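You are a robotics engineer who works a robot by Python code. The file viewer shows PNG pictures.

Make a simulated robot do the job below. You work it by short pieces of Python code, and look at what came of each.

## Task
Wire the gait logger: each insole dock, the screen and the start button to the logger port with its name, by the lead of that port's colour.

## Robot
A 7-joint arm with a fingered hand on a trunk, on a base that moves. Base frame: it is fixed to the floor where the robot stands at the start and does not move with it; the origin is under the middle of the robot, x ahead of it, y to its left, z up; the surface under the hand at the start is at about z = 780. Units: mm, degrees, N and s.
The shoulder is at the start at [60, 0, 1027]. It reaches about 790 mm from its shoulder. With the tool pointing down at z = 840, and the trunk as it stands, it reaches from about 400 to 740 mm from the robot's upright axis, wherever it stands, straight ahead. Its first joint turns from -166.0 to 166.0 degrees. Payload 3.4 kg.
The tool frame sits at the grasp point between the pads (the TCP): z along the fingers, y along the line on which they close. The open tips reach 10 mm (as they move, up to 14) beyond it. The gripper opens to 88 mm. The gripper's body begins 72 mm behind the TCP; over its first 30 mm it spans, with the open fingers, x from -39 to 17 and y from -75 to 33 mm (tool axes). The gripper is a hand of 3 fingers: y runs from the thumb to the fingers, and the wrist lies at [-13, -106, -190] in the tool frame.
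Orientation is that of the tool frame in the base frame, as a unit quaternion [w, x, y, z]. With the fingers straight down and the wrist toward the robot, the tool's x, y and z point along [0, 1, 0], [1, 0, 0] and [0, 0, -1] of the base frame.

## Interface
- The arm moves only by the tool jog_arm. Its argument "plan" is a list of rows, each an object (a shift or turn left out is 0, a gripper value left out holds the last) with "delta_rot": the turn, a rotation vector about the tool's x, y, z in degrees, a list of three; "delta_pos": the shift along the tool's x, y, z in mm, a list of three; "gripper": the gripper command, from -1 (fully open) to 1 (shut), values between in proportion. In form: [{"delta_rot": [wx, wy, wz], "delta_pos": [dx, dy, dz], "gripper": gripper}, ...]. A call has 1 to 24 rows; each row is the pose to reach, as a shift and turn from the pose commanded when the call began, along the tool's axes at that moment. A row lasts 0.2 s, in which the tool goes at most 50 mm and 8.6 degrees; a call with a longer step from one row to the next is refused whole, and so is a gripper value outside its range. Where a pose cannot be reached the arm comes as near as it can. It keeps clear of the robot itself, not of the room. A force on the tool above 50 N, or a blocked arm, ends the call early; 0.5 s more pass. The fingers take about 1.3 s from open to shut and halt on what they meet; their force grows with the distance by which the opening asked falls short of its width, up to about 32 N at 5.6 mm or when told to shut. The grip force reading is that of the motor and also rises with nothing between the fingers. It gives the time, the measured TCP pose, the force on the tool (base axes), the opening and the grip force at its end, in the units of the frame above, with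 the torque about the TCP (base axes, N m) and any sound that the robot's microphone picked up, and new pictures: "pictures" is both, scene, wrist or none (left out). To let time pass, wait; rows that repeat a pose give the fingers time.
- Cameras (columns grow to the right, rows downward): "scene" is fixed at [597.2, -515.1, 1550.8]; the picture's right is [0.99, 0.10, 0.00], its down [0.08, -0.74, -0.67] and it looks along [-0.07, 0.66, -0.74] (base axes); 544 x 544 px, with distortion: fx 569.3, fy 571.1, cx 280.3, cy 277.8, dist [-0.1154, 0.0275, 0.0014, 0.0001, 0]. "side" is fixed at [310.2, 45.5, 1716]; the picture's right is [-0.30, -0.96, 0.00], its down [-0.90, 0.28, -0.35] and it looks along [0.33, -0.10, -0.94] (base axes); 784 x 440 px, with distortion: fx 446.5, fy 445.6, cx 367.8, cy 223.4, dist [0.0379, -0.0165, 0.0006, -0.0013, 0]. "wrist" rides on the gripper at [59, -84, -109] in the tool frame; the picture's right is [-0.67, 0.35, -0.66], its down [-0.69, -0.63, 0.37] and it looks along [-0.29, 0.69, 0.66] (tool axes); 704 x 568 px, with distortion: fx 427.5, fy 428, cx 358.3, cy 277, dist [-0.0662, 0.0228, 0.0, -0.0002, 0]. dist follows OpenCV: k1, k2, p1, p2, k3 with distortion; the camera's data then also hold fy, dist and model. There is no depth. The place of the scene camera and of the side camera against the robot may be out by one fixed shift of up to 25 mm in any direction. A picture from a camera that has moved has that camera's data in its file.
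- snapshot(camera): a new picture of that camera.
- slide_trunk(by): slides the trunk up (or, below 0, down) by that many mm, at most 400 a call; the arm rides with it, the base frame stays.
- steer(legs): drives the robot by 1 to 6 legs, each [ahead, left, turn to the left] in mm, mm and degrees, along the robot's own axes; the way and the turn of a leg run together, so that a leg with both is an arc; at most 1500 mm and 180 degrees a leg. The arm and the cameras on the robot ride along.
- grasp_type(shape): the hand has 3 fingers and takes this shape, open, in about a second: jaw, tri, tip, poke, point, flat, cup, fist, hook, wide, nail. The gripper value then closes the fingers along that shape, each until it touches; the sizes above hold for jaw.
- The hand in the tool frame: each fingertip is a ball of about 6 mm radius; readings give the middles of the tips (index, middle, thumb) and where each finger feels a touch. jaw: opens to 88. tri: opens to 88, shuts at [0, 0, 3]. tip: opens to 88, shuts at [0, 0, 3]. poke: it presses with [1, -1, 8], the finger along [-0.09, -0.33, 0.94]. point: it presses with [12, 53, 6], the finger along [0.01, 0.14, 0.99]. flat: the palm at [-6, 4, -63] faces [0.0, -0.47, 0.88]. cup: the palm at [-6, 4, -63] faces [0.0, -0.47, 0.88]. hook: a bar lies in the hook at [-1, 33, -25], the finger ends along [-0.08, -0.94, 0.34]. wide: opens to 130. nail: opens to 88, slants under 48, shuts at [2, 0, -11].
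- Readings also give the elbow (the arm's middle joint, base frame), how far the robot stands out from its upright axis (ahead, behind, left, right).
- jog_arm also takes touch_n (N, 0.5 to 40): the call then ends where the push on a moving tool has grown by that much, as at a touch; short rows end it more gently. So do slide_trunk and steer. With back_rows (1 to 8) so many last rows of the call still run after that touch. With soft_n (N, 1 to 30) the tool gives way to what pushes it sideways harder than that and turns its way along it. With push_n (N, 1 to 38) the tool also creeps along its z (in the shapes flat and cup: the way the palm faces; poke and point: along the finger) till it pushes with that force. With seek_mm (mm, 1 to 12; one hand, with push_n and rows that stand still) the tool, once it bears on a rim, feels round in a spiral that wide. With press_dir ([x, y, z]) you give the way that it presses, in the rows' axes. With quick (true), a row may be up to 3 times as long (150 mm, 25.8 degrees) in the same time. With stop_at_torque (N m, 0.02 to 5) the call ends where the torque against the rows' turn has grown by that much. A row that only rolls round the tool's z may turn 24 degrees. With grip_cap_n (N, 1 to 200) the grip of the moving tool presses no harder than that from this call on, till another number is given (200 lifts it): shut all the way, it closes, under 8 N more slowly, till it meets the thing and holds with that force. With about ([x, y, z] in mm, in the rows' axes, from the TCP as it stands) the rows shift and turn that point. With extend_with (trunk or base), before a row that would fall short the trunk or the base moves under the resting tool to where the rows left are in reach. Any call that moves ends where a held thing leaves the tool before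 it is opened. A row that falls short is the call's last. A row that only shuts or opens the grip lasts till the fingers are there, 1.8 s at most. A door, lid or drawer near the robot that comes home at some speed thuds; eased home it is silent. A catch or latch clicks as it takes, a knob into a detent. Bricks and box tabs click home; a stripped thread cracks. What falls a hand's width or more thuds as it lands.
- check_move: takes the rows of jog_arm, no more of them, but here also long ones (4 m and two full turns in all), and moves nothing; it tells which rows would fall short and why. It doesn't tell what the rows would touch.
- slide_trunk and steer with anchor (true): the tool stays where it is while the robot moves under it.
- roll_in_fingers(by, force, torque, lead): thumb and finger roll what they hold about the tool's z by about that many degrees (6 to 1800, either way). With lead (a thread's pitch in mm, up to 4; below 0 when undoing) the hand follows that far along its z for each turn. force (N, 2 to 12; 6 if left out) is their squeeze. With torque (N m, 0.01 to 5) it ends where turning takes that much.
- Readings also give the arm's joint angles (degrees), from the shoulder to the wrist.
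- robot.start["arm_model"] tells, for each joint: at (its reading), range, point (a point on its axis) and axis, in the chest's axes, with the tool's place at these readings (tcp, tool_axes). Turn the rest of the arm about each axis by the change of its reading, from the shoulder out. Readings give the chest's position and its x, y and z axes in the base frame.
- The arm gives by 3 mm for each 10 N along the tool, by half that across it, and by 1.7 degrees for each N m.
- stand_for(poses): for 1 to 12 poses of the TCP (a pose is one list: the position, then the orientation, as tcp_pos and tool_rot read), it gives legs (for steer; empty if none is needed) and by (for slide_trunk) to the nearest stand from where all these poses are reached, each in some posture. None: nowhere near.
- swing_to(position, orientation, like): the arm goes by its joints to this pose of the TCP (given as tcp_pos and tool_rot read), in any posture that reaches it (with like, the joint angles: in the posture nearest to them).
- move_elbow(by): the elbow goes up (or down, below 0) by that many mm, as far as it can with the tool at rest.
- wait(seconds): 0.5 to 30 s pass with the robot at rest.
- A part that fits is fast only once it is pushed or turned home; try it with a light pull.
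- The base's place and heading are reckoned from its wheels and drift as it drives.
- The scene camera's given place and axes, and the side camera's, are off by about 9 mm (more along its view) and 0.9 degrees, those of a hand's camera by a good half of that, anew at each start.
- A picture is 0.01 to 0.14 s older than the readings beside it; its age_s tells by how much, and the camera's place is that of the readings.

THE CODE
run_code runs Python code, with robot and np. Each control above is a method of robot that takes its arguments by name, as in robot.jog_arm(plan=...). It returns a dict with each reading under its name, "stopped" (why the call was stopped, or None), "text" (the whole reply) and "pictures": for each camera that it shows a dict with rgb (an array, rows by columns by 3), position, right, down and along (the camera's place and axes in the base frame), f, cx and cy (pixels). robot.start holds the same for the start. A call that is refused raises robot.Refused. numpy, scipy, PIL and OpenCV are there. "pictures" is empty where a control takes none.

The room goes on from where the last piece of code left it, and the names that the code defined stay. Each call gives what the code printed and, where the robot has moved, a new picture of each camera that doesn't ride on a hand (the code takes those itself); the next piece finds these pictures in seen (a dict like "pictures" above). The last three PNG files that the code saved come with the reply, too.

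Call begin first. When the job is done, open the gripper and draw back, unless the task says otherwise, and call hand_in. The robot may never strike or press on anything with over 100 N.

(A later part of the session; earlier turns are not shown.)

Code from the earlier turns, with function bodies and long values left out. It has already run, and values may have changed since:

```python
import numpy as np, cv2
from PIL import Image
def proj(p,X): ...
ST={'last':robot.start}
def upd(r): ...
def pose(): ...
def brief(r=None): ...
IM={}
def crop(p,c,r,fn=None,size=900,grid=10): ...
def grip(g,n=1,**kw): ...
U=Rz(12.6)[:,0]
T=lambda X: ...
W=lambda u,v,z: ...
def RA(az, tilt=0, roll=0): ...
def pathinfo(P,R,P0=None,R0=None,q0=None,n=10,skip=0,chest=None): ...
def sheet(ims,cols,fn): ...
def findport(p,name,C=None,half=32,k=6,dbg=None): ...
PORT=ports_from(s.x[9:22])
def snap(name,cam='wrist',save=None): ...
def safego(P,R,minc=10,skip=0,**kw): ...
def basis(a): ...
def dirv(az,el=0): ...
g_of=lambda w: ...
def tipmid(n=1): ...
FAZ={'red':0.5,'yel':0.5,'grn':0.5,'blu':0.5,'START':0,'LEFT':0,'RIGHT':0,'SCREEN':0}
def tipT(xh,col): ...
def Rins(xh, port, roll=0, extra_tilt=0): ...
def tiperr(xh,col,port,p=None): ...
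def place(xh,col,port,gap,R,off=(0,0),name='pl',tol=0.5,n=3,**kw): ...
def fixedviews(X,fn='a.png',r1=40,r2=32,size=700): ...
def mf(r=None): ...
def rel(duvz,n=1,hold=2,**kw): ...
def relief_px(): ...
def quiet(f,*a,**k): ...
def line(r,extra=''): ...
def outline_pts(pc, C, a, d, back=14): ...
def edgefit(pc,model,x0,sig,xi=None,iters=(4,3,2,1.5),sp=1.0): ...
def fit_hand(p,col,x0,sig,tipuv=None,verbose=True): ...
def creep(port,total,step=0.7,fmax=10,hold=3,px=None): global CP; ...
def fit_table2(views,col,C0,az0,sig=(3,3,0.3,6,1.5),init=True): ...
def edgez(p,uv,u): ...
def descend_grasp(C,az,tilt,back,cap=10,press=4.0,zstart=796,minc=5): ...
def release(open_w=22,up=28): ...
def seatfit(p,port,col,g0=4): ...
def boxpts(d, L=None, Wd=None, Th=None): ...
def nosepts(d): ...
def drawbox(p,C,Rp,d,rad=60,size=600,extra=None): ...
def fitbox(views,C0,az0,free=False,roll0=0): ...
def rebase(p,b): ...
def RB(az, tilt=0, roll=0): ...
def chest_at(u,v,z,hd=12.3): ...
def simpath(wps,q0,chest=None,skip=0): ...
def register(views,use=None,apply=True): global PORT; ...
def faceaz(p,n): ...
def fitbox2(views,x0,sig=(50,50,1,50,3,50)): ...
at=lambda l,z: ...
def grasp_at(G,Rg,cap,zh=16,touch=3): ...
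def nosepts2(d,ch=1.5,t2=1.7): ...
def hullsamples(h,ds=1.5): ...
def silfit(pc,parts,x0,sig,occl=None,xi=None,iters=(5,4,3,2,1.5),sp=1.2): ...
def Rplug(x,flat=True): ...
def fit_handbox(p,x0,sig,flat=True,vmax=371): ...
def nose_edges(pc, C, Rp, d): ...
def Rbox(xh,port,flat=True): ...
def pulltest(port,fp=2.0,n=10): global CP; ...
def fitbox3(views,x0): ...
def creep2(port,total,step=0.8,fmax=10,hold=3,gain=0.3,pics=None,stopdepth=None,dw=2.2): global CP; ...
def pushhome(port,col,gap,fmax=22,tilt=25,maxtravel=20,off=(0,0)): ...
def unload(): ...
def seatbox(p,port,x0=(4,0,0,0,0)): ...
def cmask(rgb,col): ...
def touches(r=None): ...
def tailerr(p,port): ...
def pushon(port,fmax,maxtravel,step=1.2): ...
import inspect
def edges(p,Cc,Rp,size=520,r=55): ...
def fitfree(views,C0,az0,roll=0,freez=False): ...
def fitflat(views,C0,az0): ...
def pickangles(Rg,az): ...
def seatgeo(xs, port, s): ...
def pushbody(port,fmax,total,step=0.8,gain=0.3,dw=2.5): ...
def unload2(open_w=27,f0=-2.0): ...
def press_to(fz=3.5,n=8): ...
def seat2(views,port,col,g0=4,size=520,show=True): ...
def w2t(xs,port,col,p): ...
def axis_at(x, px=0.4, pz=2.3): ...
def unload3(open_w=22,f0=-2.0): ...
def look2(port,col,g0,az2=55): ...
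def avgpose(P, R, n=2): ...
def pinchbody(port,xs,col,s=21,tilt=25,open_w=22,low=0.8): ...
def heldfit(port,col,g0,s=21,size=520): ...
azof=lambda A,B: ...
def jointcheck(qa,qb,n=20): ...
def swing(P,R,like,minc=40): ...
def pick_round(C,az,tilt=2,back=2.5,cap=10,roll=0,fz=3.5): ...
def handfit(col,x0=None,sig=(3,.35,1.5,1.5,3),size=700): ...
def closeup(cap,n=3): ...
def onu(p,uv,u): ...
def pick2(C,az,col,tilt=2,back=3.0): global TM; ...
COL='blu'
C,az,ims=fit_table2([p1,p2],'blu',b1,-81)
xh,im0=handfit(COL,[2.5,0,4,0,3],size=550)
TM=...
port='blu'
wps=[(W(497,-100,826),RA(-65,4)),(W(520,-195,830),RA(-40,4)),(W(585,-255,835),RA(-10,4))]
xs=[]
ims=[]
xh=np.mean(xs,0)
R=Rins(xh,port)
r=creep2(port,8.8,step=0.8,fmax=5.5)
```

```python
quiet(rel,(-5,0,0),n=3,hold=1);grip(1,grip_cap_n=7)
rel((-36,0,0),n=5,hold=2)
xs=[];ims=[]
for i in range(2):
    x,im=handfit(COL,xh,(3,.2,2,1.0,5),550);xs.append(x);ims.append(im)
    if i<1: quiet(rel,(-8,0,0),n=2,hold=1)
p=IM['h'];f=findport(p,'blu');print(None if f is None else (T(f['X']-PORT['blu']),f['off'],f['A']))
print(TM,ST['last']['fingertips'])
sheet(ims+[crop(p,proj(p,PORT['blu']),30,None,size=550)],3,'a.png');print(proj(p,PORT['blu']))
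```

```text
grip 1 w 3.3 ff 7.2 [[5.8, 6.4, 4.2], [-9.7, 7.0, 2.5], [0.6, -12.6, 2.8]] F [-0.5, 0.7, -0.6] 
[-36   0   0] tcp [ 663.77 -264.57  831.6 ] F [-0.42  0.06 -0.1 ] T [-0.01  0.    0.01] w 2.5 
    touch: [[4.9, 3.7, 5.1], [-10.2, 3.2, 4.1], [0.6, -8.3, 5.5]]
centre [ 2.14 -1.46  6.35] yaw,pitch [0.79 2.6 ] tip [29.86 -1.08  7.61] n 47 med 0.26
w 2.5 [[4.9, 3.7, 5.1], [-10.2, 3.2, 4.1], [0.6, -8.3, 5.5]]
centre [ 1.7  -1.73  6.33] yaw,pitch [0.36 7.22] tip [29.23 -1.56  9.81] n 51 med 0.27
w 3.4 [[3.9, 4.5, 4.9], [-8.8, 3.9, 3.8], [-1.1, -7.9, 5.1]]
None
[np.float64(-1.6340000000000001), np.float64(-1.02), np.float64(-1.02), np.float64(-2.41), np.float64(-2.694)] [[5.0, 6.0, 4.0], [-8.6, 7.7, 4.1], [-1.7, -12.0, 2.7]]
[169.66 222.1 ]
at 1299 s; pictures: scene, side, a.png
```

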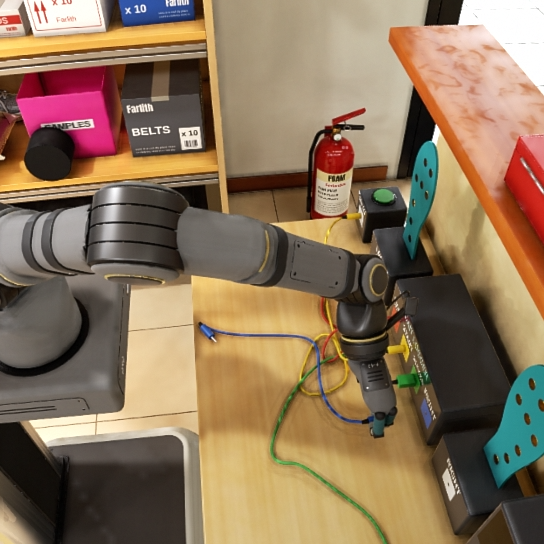

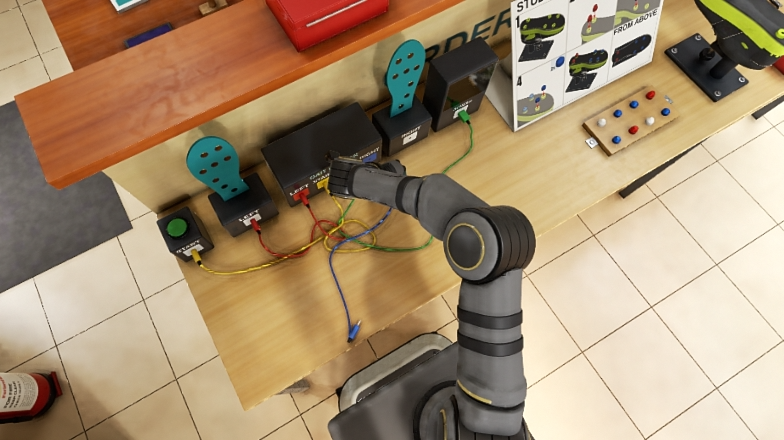

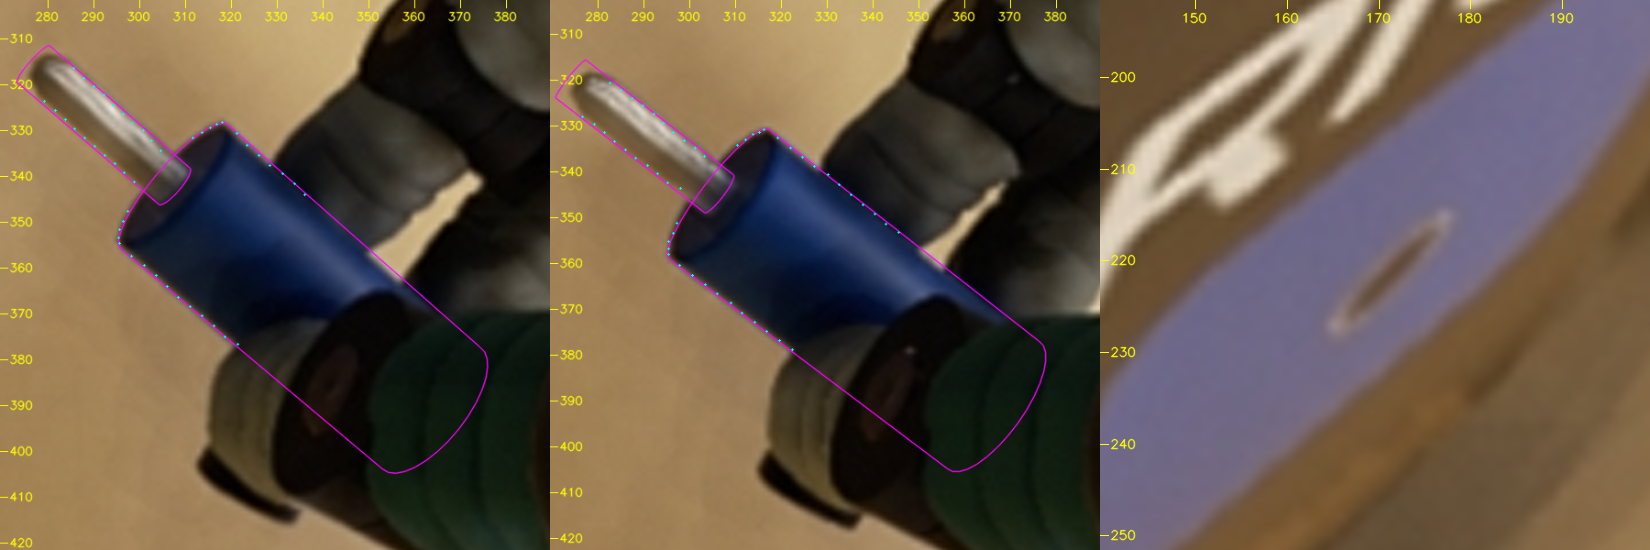

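```python
def ymid():
    t=touches();o=[tipmid()]
    if all(v is not None for v in t): o.append((t[2][1]+0.64*t[0][1]+0.36*t[1][1])/2)
    return np.mean(o)
def handfit(col,x0=None,sig=(3,.35,1.5,1.5,3),size=700):
    p=snap('h');TM.append(ymid());x0=np.array([2.5,0,4.2,0,2]) if x0 is None else np.array(x0);x0[1]=np.mean(TM[-4:])
    x,im=fit_hand(p,col,x0,sig);print('w',ST['last']['gripper_width'],touches());return x,cv2.resize(im,(size,size))
TM=[-2.3,-2.3]
grip(1,grip_cap_n=8)
quiet(rel,(12,0,0),n=3,hold=1);x1,im1=handfit(COL,xs[0],(3,.15,2,0.8,5),550)
quiet(rel,(8,0,0),n=3,hold=1);x2,im2=handfit(COL,x1,(3,.15,2,0.8,5),550)
sheet([im1,im2],2,'b.png');xh=x2;print(tiperr(xh,COL,port))
R=Rins(xh,port)
p=place(xh,COL,port,8,R,n=1,step=5,rstep=2,off=(-0.3,0))
p=place(xh,COL,port,2.2,R,n=3,tol=0.5,step=3,off=(-0.3,0))
def tryin(port,total=12,fmax=5.5):
    r=creep2(port,4.0,step=0.8,fmax=1.8);e=tiperr(xh,COL,port)
    if mf(r)[0]<-1.8 and e[0]<1.8: print('MISS');return False
    r=creep2(port,2.4,step=0.8,fmax=3.2);e=tiperr(xh,COL,port)
    if mf(r)[0]<-3.2 and e[0]<2.3: print('MISS');return False
    r=creep2(port,total-6.4,step=0.8,fmax=fmax);return True
ok=tryin(port);print(ok,touches())
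```

```text
grip 1 w 3.3 ff 7.6 [[5.0, 6.0, 4.0], [-8.6, 7.7, 4.1], [-1.7, -12.0, 2.7]] F [0.1, 0.4, 0.2] 
centre [ 1.78 -2.33  5.99] yaw,pitch [0.64 7.78] tip [29.27 -2.02  9.74] n 50 med 0.34
w 2.8 [[5.2, 3.7, 3.8], [-8.5, 2.9, 3.4], [-1.3, -8.2, 4.6]]
centre [ 2.26 -2.39  5.82] yaw,pitch [0.76 5.65] tip [29.88 -2.03  8.56] n 50 med 0.27
w 2.3 [[5.4, 2.5, 4.0], [-8.7, 3.8, 3.6], [-0.6, -8.3, 5.2]]
[-24.94   2.4   -0.82]
  tip off (u,v,z) [-0.33 -1.22  0.24] rot off 0.3
  tip off (u,v,z) [ 0.83  0.59 -0.67] rot off 0.4
  tip off (u,v,z) [ 0.42 -0.15 -0.47] rot off 0.4
tip [-0.26  0.35 -0.47] F [-0.07  0.32 -0.17] w 2.3 [ 0.    0.02 -0.04] 
tip [-0.76 -0.97  0.93] F [ 0.    0.3  -0.31] w 1.8 [0. 0. 0.] 
tip [-0.25 -0.98  0.53] F [-1.8  -0.3  -0.09] w 1.6 [ 0.02 -0.05  0.02] 
tip [ 1.01 -0.85  0.43] F [-2.6  -0.42 -0.42] w 2.2 [-0.01  0.03  0.02] 
MISS
False [[4.2, 3.8, 4.4], [-9.5, 4.2, 3.7], [0.0, -7.6, 5.2]]
at 1309 s; pictures: scene, side, b.png
```

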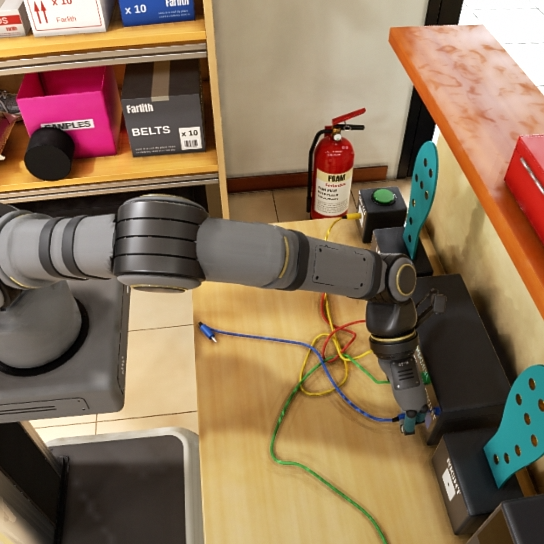

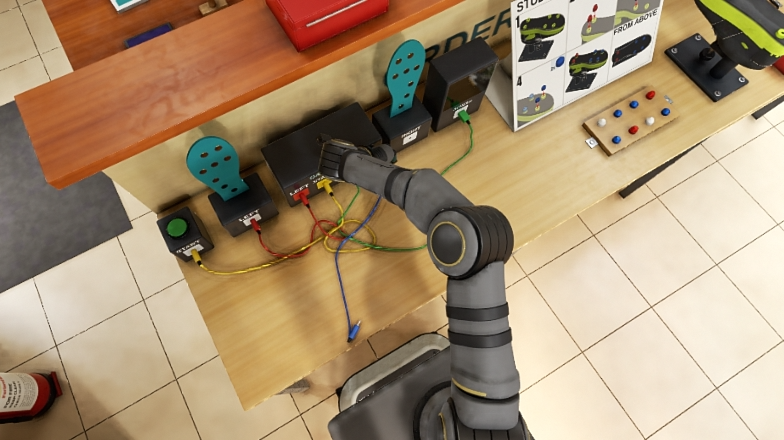

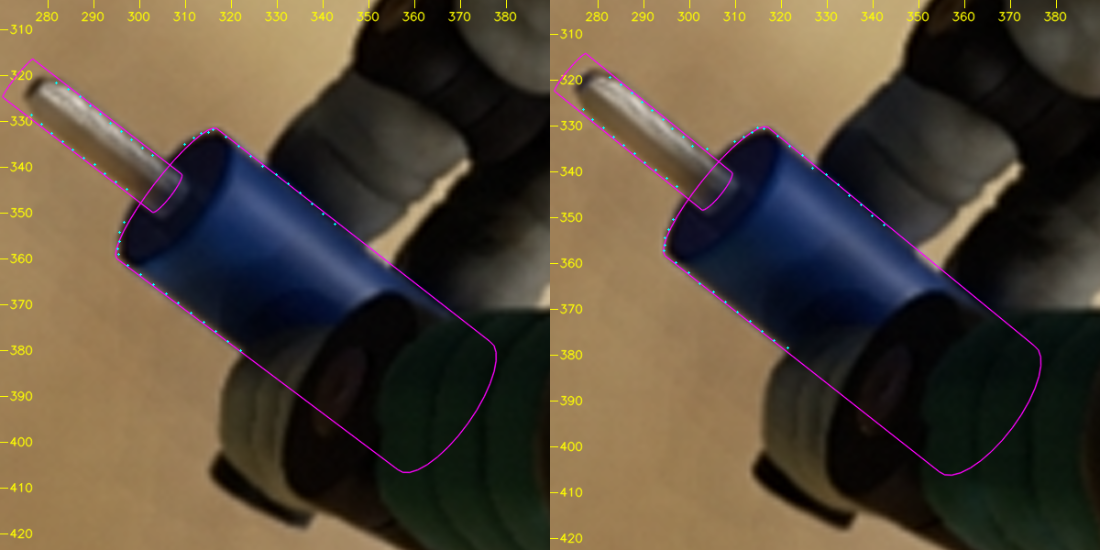

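```python
def probe(port,offs,f=1.7):
    cur=np.zeros(2);n=dirv(FAZ[port])
    for o in offs:
        e=tiperr(xh,COL,port);back=max(1.5,e[0]+1.8+0.3*abs(mf()[0]))
        quiet(rel,(-back,0,0),n=2,hold=0);d=np.array(o)-cur;cur=np.array(o)
        quiet(rel,(0,d[0],d[1]),n=1,hold=1)
        P,R=pose();dd=R.T@n
        r=upd(robot.jog_arm(plan=[dict(delta_pos=(dd*0.6*i).tolist()) for i in range(1,11)]+[dict(delta_pos=(dd*6).tolist())]*2,touch_n=f))
        e=tiperr(xh,COL,port);print(o,'tip',e,'F',mf(r),r['gripper_width'],(r['stopped'] or '')[:20],touches())
        if touches()[2] is None and touches()[0] is None: print('LOST');return False
        if e[0]>2.0: return True
    return False
ok=probe(port,[(0,-1.6),(1.4,-1.2),(-1.4,-1.2),(0,-3.0)]);print(ok)
```

```text
(0, -1.6) tip [ 2.92 -0.21 -1.37] F [-1.07 -0.07 -0.9 ] 1.7 stopped in row 12: t [[4.6, 4.2, 4.9], [-9.4, 3.9, 3.8], [0.2, -7.5, 5.0]]
True
at 1313 s; pictures: scene, side
```

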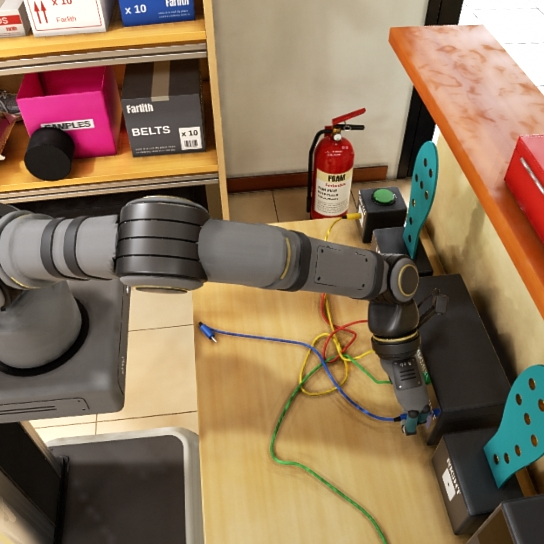

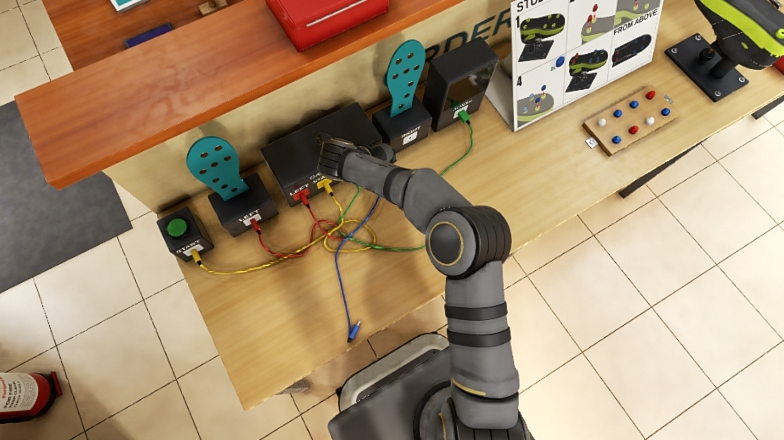

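```python
r=creep2(port,8.0,step=1.0,fmax=5.8);print(touches())
ok=pulltest(port,1.8,n=8);print(ok,touches())
```

```text
tip [ 3.43 -0.22 -1.77] F [-2.64 -0.56 -0.52] w 1.7 [-0.03  0.04 -0.04] 
tip [ 4.93 -0.35 -1.97] F [-2.8  -0.47 -0.71] w 1.7 [-0.    0.04 -0.03] 
tip [ 4.49 -0.05 -0.67] F [-4.7  -0.2  -0.81] w 1.7 [-0.02  0.05  0.  ] 
tip [ 4.94 -0.25 -0.23] F [-4.63 -0.65 -0.45] w 1.7 [0.   0.01 0.01] 
tip [ 5.88 -0.68 -2.44] F [-5.33 -1.16 -0.06] w 2.6 [-0.01  0.04 -0.04] 
tip [ 6.72 -0.55 -0.83] F [-7.1  -0.49  0.25] w 2.4 [ 0.02  0.03 -0.03] 
[[5.5, 2.2, 3.9], [-10.1, 4.6, 3.2], [-1.4, -8.2, 5.1]]
tip [ 5.49 -0.93 -2.13] F [-4.75 -0.14  0.27] w 2.4  
tip [ 4.8  -0.88 -2.47] F [-2.29 -0.47  0.6 ] w 2.4  
tip [ 4.35 -0.52 -2.37] F [0.68 0.51 1.08] w 2.4  
tip [ 2.73 -0.87 -1.97] F [ 2.22  1.32 -0.11] w 2.4  
True [[5.9, 3.0, 5.0], [-8.7, 4.7, 4.2], [1.5, -8.1, 5.0]]
at 1323 s; pictures: scene, side
```

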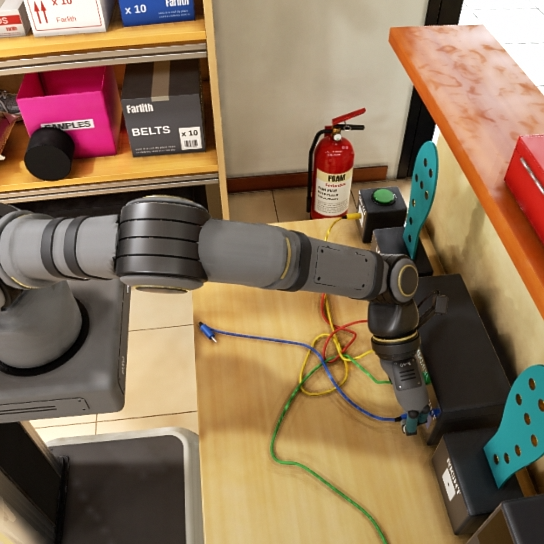

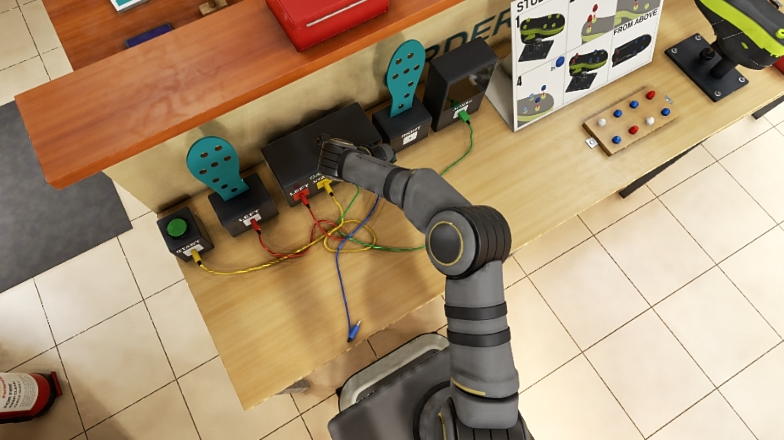

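```python
quiet(rel,(2.0,0,0),n=2,hold=2);print(mf());grip(g_of(22),n=2);rel((-4,0,28),n=4,hold=0)
xs=look2(port,COL,9,az2=35);brief()
```

```text
[-0.68  0.64  0.14]
grip 0.5 w 21.0 ff 0.1 [[5.0, 17.7, 4.1], [-9.5, 17.3, 3.2], [0.3, -17.8, 3.0]] F [-0.1, -0.1, 1.4] 
[-4  0 28] tcp [ 702.68 -267.01  858.2 ] F [ 0.73 -0.88  0.2 ] T [-0.02  0.   -0.02] w 20.9 
blu gap 10.0 mouth [-0.2 -0. ] yaw 3.9 pitch 9.7 cost 3.4
t 1329.7 tcp [713.2, -114.9, 852.9] F [0.0, 0.6, 0.8] T [0.03, 0.0, 0.02] w 21.0 ff 0.0 q [51.6, 44.0, 37.3, 112.9, 48.8, -25.8, -24.2]
at 1330 s; pictures: scene, side, a.png
```

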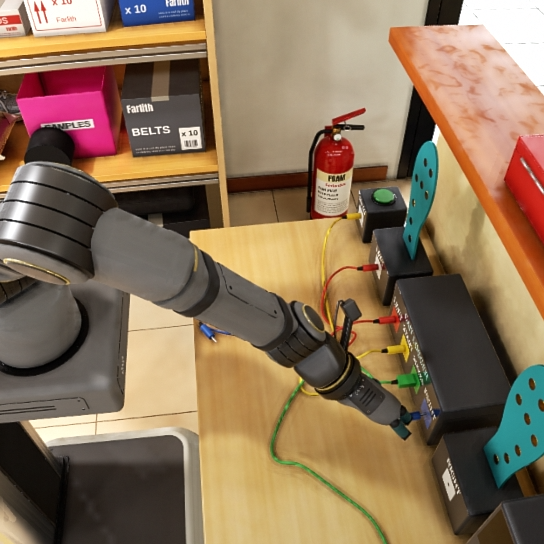

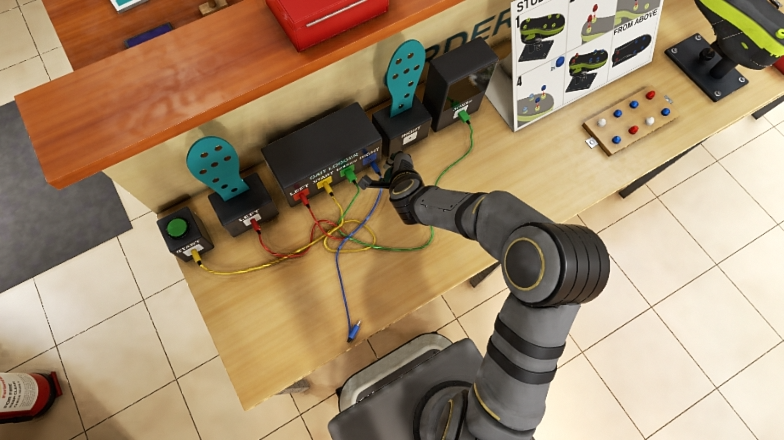

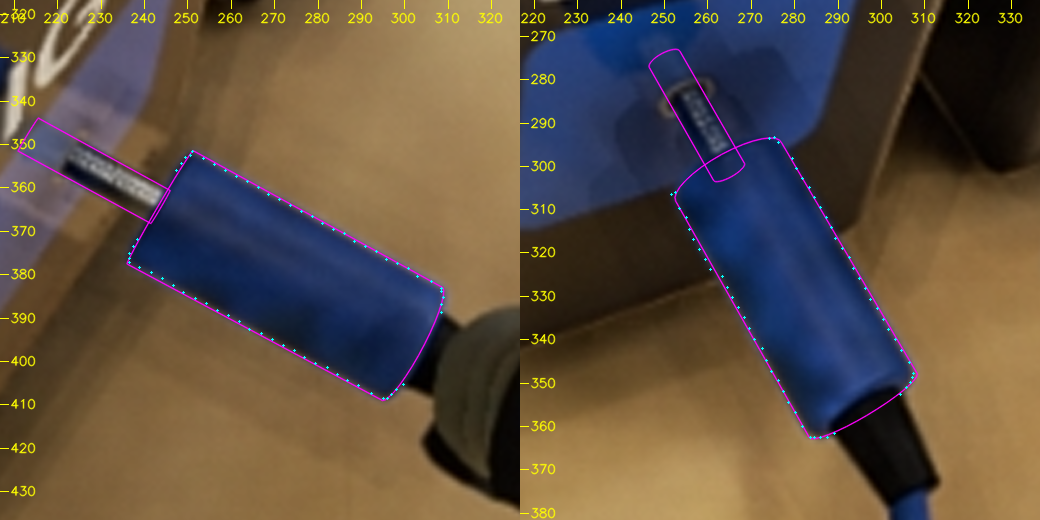

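```python
r=pinchbody(port,xs,COL)
x,dist,im=heldfit(port,COL,xs[0]);Image.fromarray(im).save('a.png');brief()
```

```text
grip 0.5 w 23.5 ff 0.1 [[0.6, 16.5, 2.7], [-8.4, -3.8, -39.6], [-0.1, -17.8, 1.2]] F [-0.4, -0.4, -0.9] 
off [-1.32  0.2  -0.6 ]
grip 1 w 8.2 ff 5.8 [[1.2, 8.8, 3.5], [-8.4, -3.0, -42.2], [0.7, -11.1, 2.0]] F [0.0, -0.1, -0.6] 
    touch: [[1.9, 4.3, 1.7], -, [1.3, -6.0, 0.9]]
[0.   2.29 5.23] tcp [ 699.5  -262.41  826.7 ] F [-0.92 -0.6  -0.87] T [ 0.02  0.04 -0.03] w 6.7 
    touch: [[1.9, 4.1, 2.1], -, [1.1, -6.1, 0.7]]
[[1.2, 8.8, 3.5], [-7.8, -2.8, -47.7], [0.7, -11.1, 2.0]] [-32.44   1.17   1.34]
blu gap 9.3 [ 0.19 -0.03 -1.2  -2.75] med 0.47
held: gap 9.3 mouth [-0.18 -0.29] yaw -2.8 pitch -3.9 pinch v 1.5 tail [1.3 1.8] med 0.28
t 1342.7 tcp [739.9, -103.5, 826.7] F [-2.0, -0.9, -1.2] T [0.01, 0.04, -0.03] w 6.7 ff 6.2 q [32.5, 54.9, 34.0, 96.6, 78.6, -53.9, -17.9]
at 1343 s; pictures: scene, side, b.png, a.png
```

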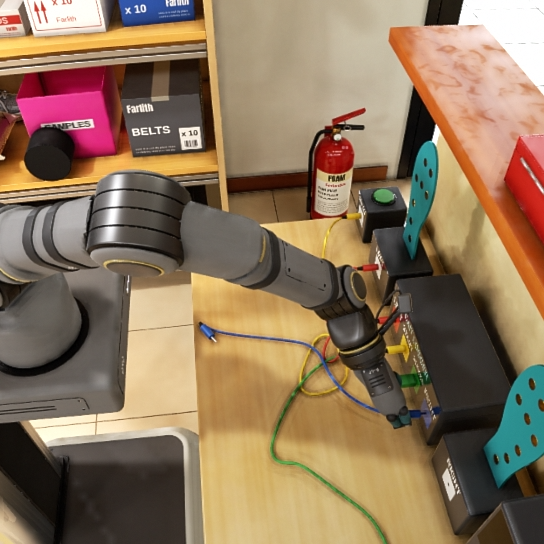

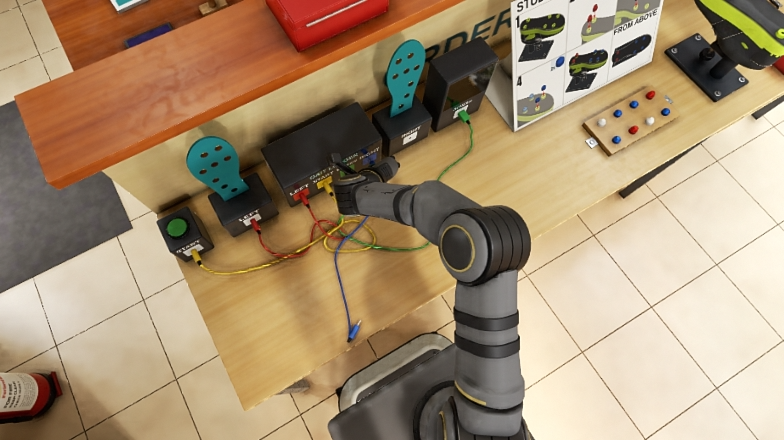

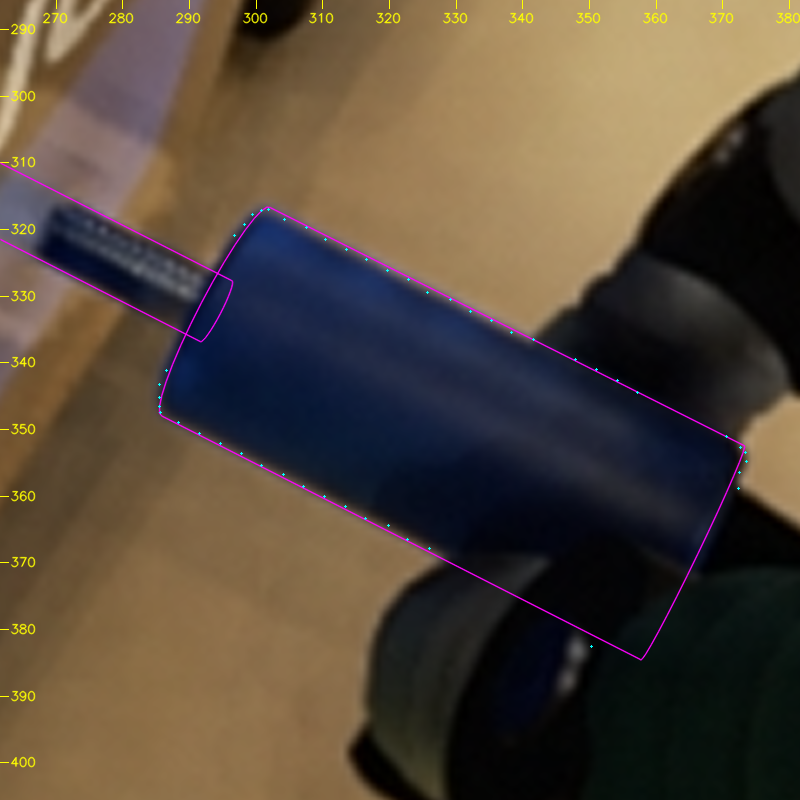

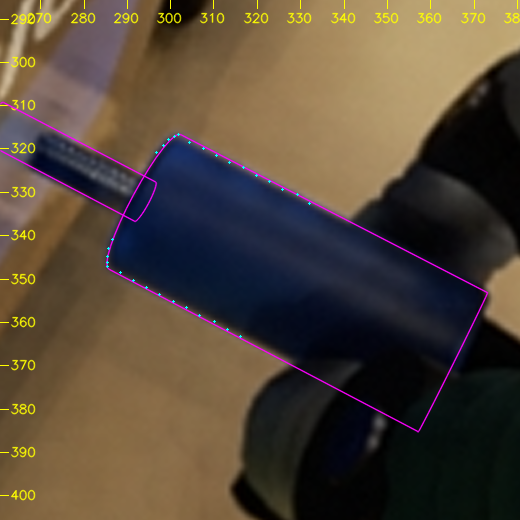

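```python
rel((0.5,-1.1,-1.4),n=2,hold=2)
grip(g_of(18),n=2);rel((0,0.5,1.8),n=2,hold=2)
r=closeup(6)
x,dist,im=heldfit(port,COL,9.3);Image.fromarray(im).save('a.png');print(T(np.array(r['tcp_pos'])-PORT[port]),mf())
```

```text
[ 0.5 -1.1 -1.4] tcp [ 700.21 -263.39  826.6 ] F [-2.64 -0.47 -0.65] T [-0.   -0.01 -0.02] w 6.7 
    touch: [[1.5, 4.2, 1.5], -, [1.0, -5.9, 0.6]]
grip 0.59 w 16.2 ff 0.0 [[0.5, 15.2, 4.4], [-7.1, -4.8, -41.4], [0.0, -16.3, 2.8]] F [-0.4, 0.3, -0.4] 
[0.  0.5 1.8] tcp [ 700.79 -263.52  827.8 ] F [ 0.24 -0.31 -0.13] T [-0.02  0.    0.  ] w 16.2 
grip 1 w 6.5 ff 6.3 [[0.7, 8.0, 4.1], [-6.6, -3.1, -44.7], [-0.2, -10.9, 2.1]] F [-0.8, 0.7, -0.8] 
    touch: [[-0.1, 5.1, 5.0], -, [-0.4, -7.1, 3.4]]
held: gap 9.5 mouth [-0.08 -0.51] yaw -2.4 pitch 6.1 pinch v 1.3 tail [ 1.17 -3.74] med 0.39
[-31.2    0.28   2.34] [-0.43 -0.28  0.18]
at 1348 s; pictures: scene, side, a.png
```

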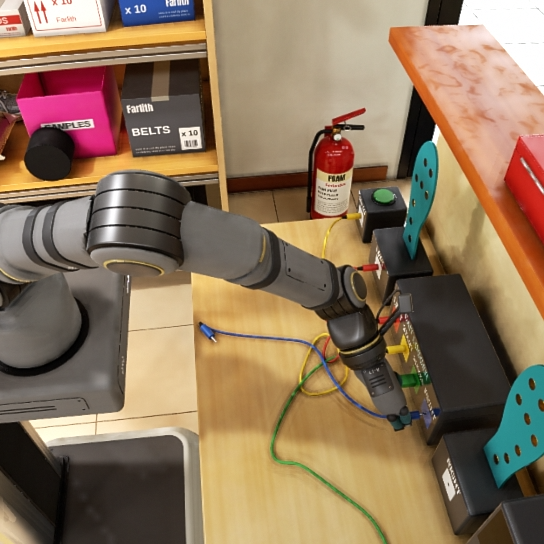

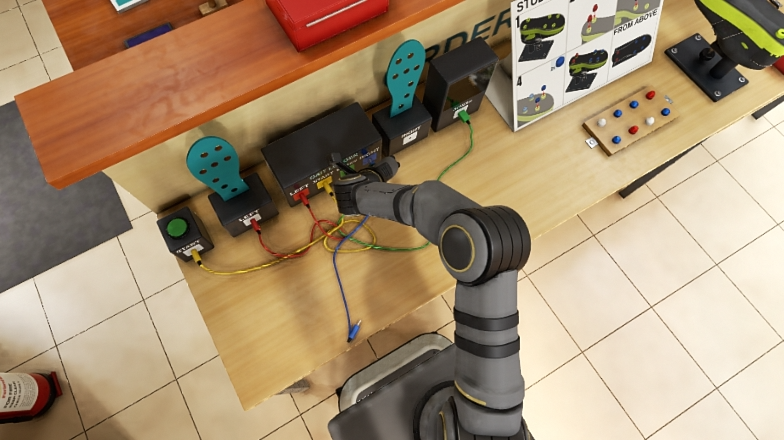

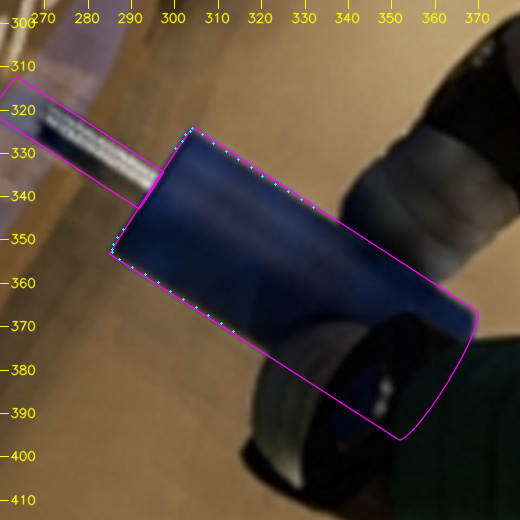

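```python
grip(g_of(18),n=2);rel((0.4,0,-3.7),n=3,hold=2)
r=closeup(6)
x,dist,im=heldfit(port,COL,9.5);print(T(np.array(r['tcp_pos'])-PORT[port]),mf())
r=rel((0,dist*np.radians(x[3])*0.8,dist*np.radians(x[4])*0.9),n=4,hold=2)
x,dist,im2=heldfit(port,COL,9.5);print(T(np.array(r['tcp_pos'])-PORT[port]),r['fingertips']);sheet([im,im2],2,'a.png')
```

```text
grip 0.59 w 17.6 ff 0.0 [[0.1, 15.1, 3.7], [-7.0, -3.0, -41.7], [0.2, -14.8, 2.0]] F [-0.2, 0.2, -0.2] 
[ 0.4  0.  -3.7] tcp [ 701.56 -263.28  822.8 ] F [ 0.08 -0.12  0.08] T [ 0.    0.01 -0.03] w 17.6 
grip 1 w 8.1 ff 5.9 [[0.5, 7.6, 2.7], [-7.1, -2.7, -45.4], [-0.2, -11.1, 0.9]] F [0.0, -0.5, -0.1] 
    touch: [[0.8, 5.6, 2.1], -, [-0.2, -6.9, 1.1]]
held: gap 9.8 mouth [-0.07 -0.98] yaw -3.6 pitch 2.5 pinch v 1.9 tail [ 1.78 -2.25] med 0.48
[-30.4    0.2   -2.46] [ 0.09 -0.15 -0.07]
[ 0.   -1.48  1.14] tcp [ 700.55 -264.59  824.6 ] F [-1.31 -0.37  0.21] T [0.01 0.03 0.01] w 7.6 
    touch: [[2.4, 4.4, 3.3], -, [-0.1, -7.0, 2.3]]
held: gap 10.5 mouth [-0.18 -0.34] yaw -0.9 pitch 0.9 pinch v 0.5 tail [ 0.3  -0.83] med 0.28
[-31.39  -1.01  -0.76] [[1.2, 8.7, 4.3], [-7.1, -2.7, -45.4], [-0.7, -12.2, 1.9]]
at 1353 s; pictures: scene, side, a.png
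```

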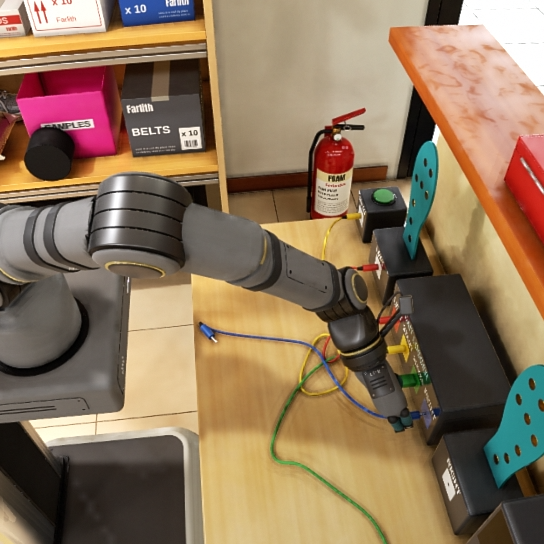

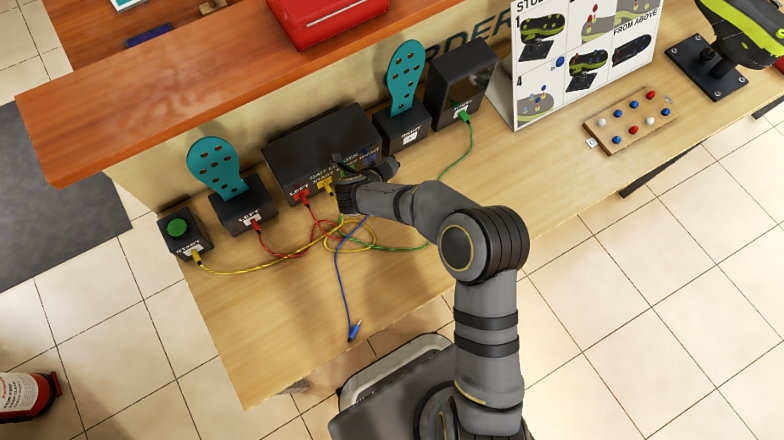

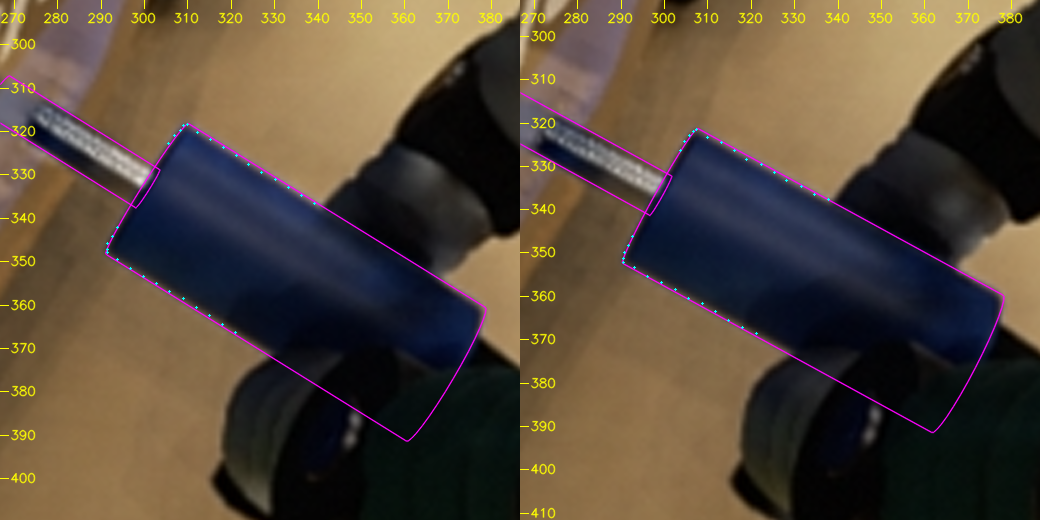

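```python
quiet(rel,(0,0,0.8),n=1,hold=1)
r=closeup(16)
pushbody(port,14.5,22,step=1.1,dw=2.8)
```

```text
grip 1 w 7.5 ff 7.6 [[0.9, 8.1, 3.6], [-7.4, -1.9, -48.1], [1.2, -11.1, 1.6]] F [-1.0, -0.9, -0.2] 
grip 1 w 7.7 ff 7.3 [[1.7, 8.0, 2.8], [-7.4, -1.9, -48.1], [1.2, -11.1, 1.6]] F [-1.4, -0.3, -0.5] 
grip 1 w 5.3 ff 7.4 [[1.3, 8.4, 4.2], [-7.2, -1.2, -48.6], [1.2, -11.1, 1.6]] F [-1.9, -0.1, -0.4] 
grip 1 w 5.3 ff 7.0 [[1.3, 8.4, 4.2], [-7.2, -1.2, -48.6], [1.2, -11.1, 1.6]] F [-1.8, 0.1, -1.3] 
    touch: [[1.8, 4.8, 2.8], -, [1.0, -6.7, 1.6]]
[-29.73  -1.37   0.28] F [-2.12 -0.12 -0.39] 4.4 
[-28.93  -2.13   0.12] F [-0.26  0.35  0.05] 6.9 
[-28.53  -1.94  -0.37] F [-2.02 -0.05 -0.21] 6.6 
[-26.88  -1.12  -1.33] F [-2.89 -0.42 -1.54] 4.8 
[-26.51  -1.01  -1.22] F [-3.06  0.22 -2.1 ] 4.7 
[-26.23  -0.64  -1.26] F [-5.15  0.14 -1.54] 4.7 
[-25.96  -0.76  -1.41] F [-6.53  0.25 -1.32] 4.7 
[-24.97  -1.57  -1.85] F [-8.26  0.81 -1.45] 4.6 
[-24.85  -0.21  -1.23] F [-8.78  0.43 -1.64] 4.6 
[-23.09  -1.49  -3.71] F [-8.36  0.08 -3.09] 4.3 
[-22.38  -1.9   -3.46] F [-10.08   0.3   -4.59] 4.3 
[-22.94  -1.6   -5.11] F [-10.11   0.11  -4.47] 4.3 
[-21.36  -1.85  -4.52] F [-11.25   0.54  -5.48] 4.3 
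[-20.48  -1.33  -6.41] F [-11.8    0.66  -6.42] 4.8 
[-19.23  -1.72  -6.89] F [-12.06   0.83  -5.97] 5.2 
[-18.73  -1.11  -7.29] F [-11.94   0.8   -6.35] 5.4 
[-16.48  -1.3   -7.58] F [-11.66   0.55  -6.57] 5.5 
[-15.37  -1.96  -8.88] F [-12.33   0.34  -7.73] 4.7 
[-15.07  -1.05  -9.26] F [-12.21   0.42  -7.18] 4.7 
[-14.7   -0.95  -9.68] F [-10.71   0.19  -7.  ] 4.6 
    touch: [[2.6, 4.5, -3.6], -, [2.1, -4.2, -5.3]]
at 1377 s; pictures: scene, side, a.png
```

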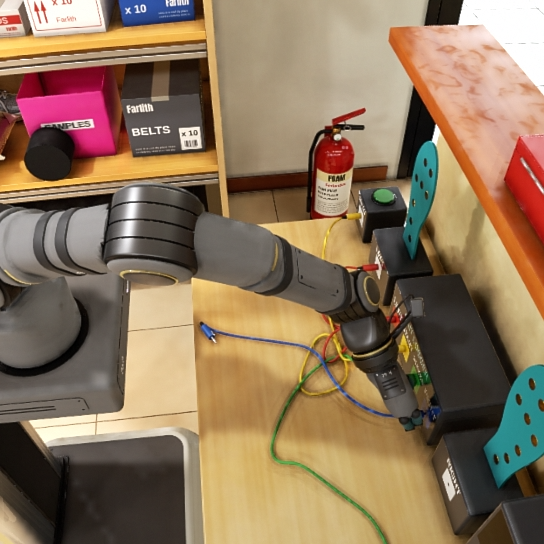

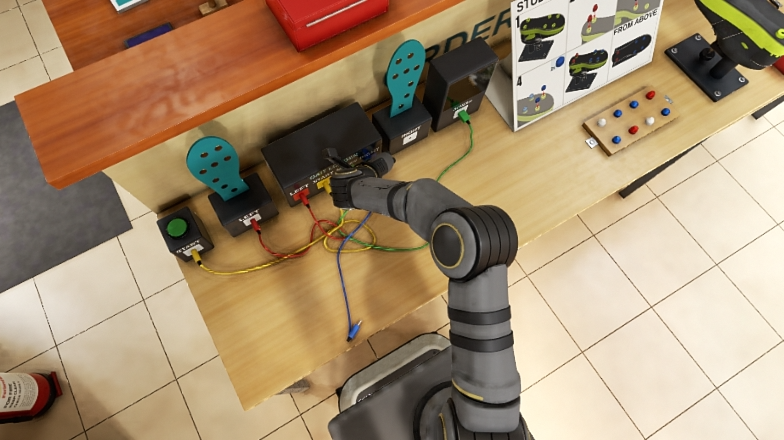

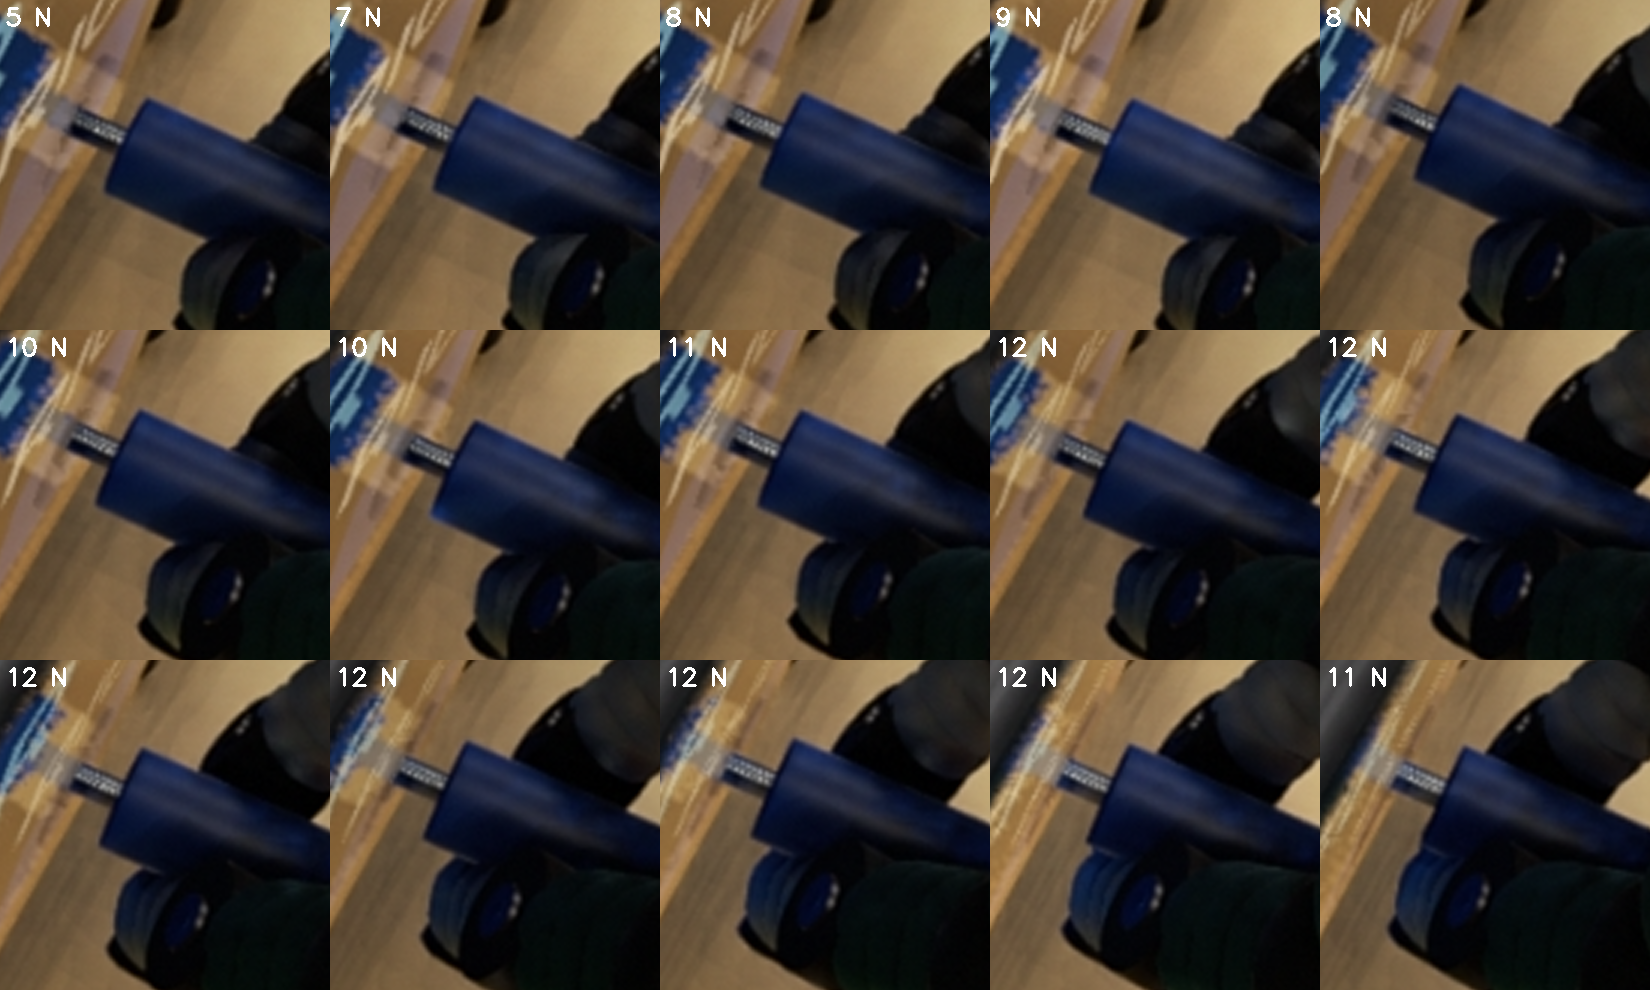

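```python
quiet(rel,(-2.5,0,1.5),n=3,hold=2);print(mf())
unload3(24);rel((-6,0,36),n=5,hold=0)
xs=look2(port,COL,6.5,az2=35);brief()
```

```text
[-7.83  0.89 -9.91]
F [ -1.32  -0.16 -13.29]
grip 0.45 w 21.3 ff 0.0 [[-0.6, 17.9, 3.7], [-6.3, -1.5, -42.2], [0.1, -18.0, 3.4]] F [0.2, -0.3, -0.5] 
[-6  0 36] tcp [ 709.76 -263.27  856.7 ] F [-0.57  0.64 -1.4 ] T [ 0.03 -0.02 -0.01] w 21.8 
blu gap 5.8 mouth [-0.13 -0.08] yaw 0.1 pitch 0.2 cost 3.1
t 1386.8 tcp [711.8, -115.6, 852.3] F [0.1, 0.0, -0.2] T [0.0, -0.02, 0.03] w 21.8 ff 0.0 q [49.6, 42.6, 35.4, 113.3, 49.8, -25.3, -23.3]
at 1387 s; pictures: scene, side, a.png
```

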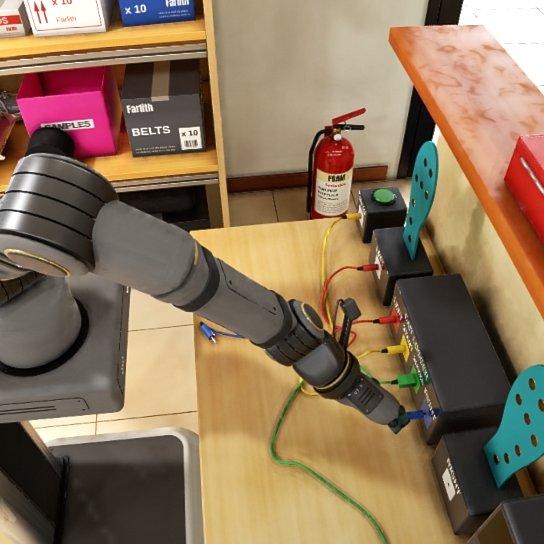

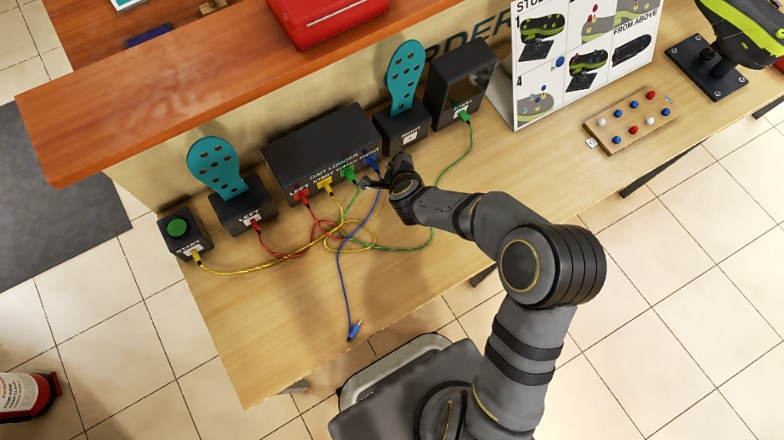

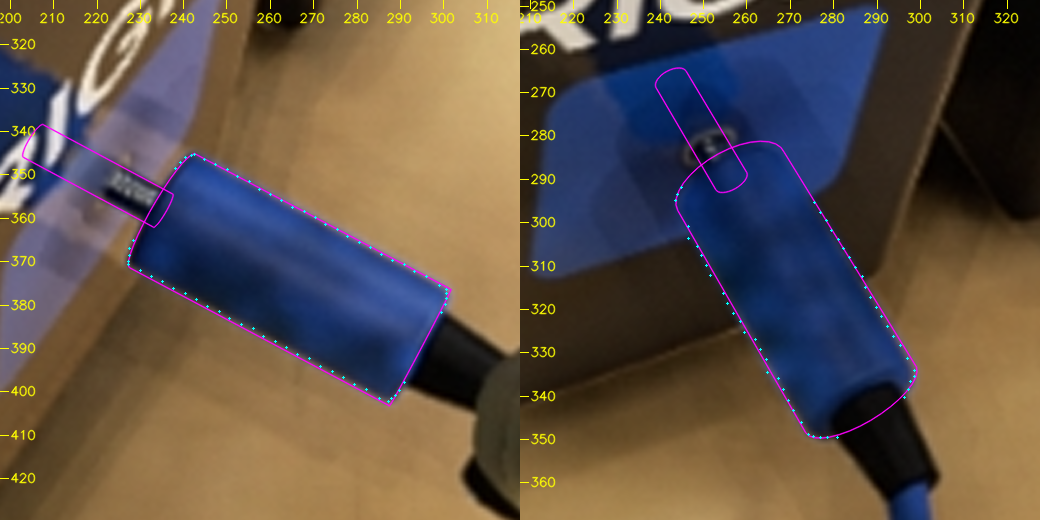

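```python
src=inspect.getsource(pushbody).replace("abs(r['gripper_width']-w0)>dw:break","abs(r['gripper_width']-w0)>dw or np.abs(f[1:]).max()>2.6:break");exec(src,globals())
r=pinchbody(port,xs,COL,low=0.4) if 'low' in inspect.signature(pinchbody).parameters else None
x,dist,im=heldfit(port,COL,xs[0]);Image.fromarray(im).save('a.png');brief()
```

```text
grip 0.5 w 20.6 ff 0.1 [[-0.8, 17.1, 4.1], [-7.8, -3.5, -40.0], [0.1, -18.0, 3.4]] F [-0.3, -0.2, 0.5] 
off [ 0.48 -0.73  0.91]
grip 1 w 5.4 ff 6.0 [[0.8, 9.7, 4.0], [-8.0, -3.2, -43.2], [0.1, -11.1, 1.5]] F [0.3, -0.4, -0.4] 
    touch: [[1.9, 5.0, 3.5], -, [0.3, -5.4, 2.6]]
[0.   0.18 0.17] tcp [ 703.48 -264.33  827.8 ] F [-0.82  0.1  -0.06] T [ 0.02 -0.01 -0.05] w 5.4 
    touch: [[1.6, 5.1, 3.6], -, [1.5, -5.5, 1.9]]
[[0.8, 9.7, 4.0], [-6.8, -1.5, -49.0], [0.1, -11.1, 1.5]] [-28.46  -0.74   2.44]
blu gap 6.0 [-0.11 -0.19  0.78  0.33] med 0.37
held: gap 6.0 mouth [-0.23 -0.23] yaw -0.4 pitch -0.6 pinch v 0.2 tail [-0.05  0.06] med 0.26
t 1395.0 tcp [744.2, -104.5, 827.8] F [-0.9, 0.2, -0.1] T [0.02, -0.01, -0.05] w 5.4 ff 6.3 q [30.6, 54.9, 31.9, 94.9, 80.6, -52.8, -18.5]
at 1395 s; pictures: scene, side, b.png, a.png
```

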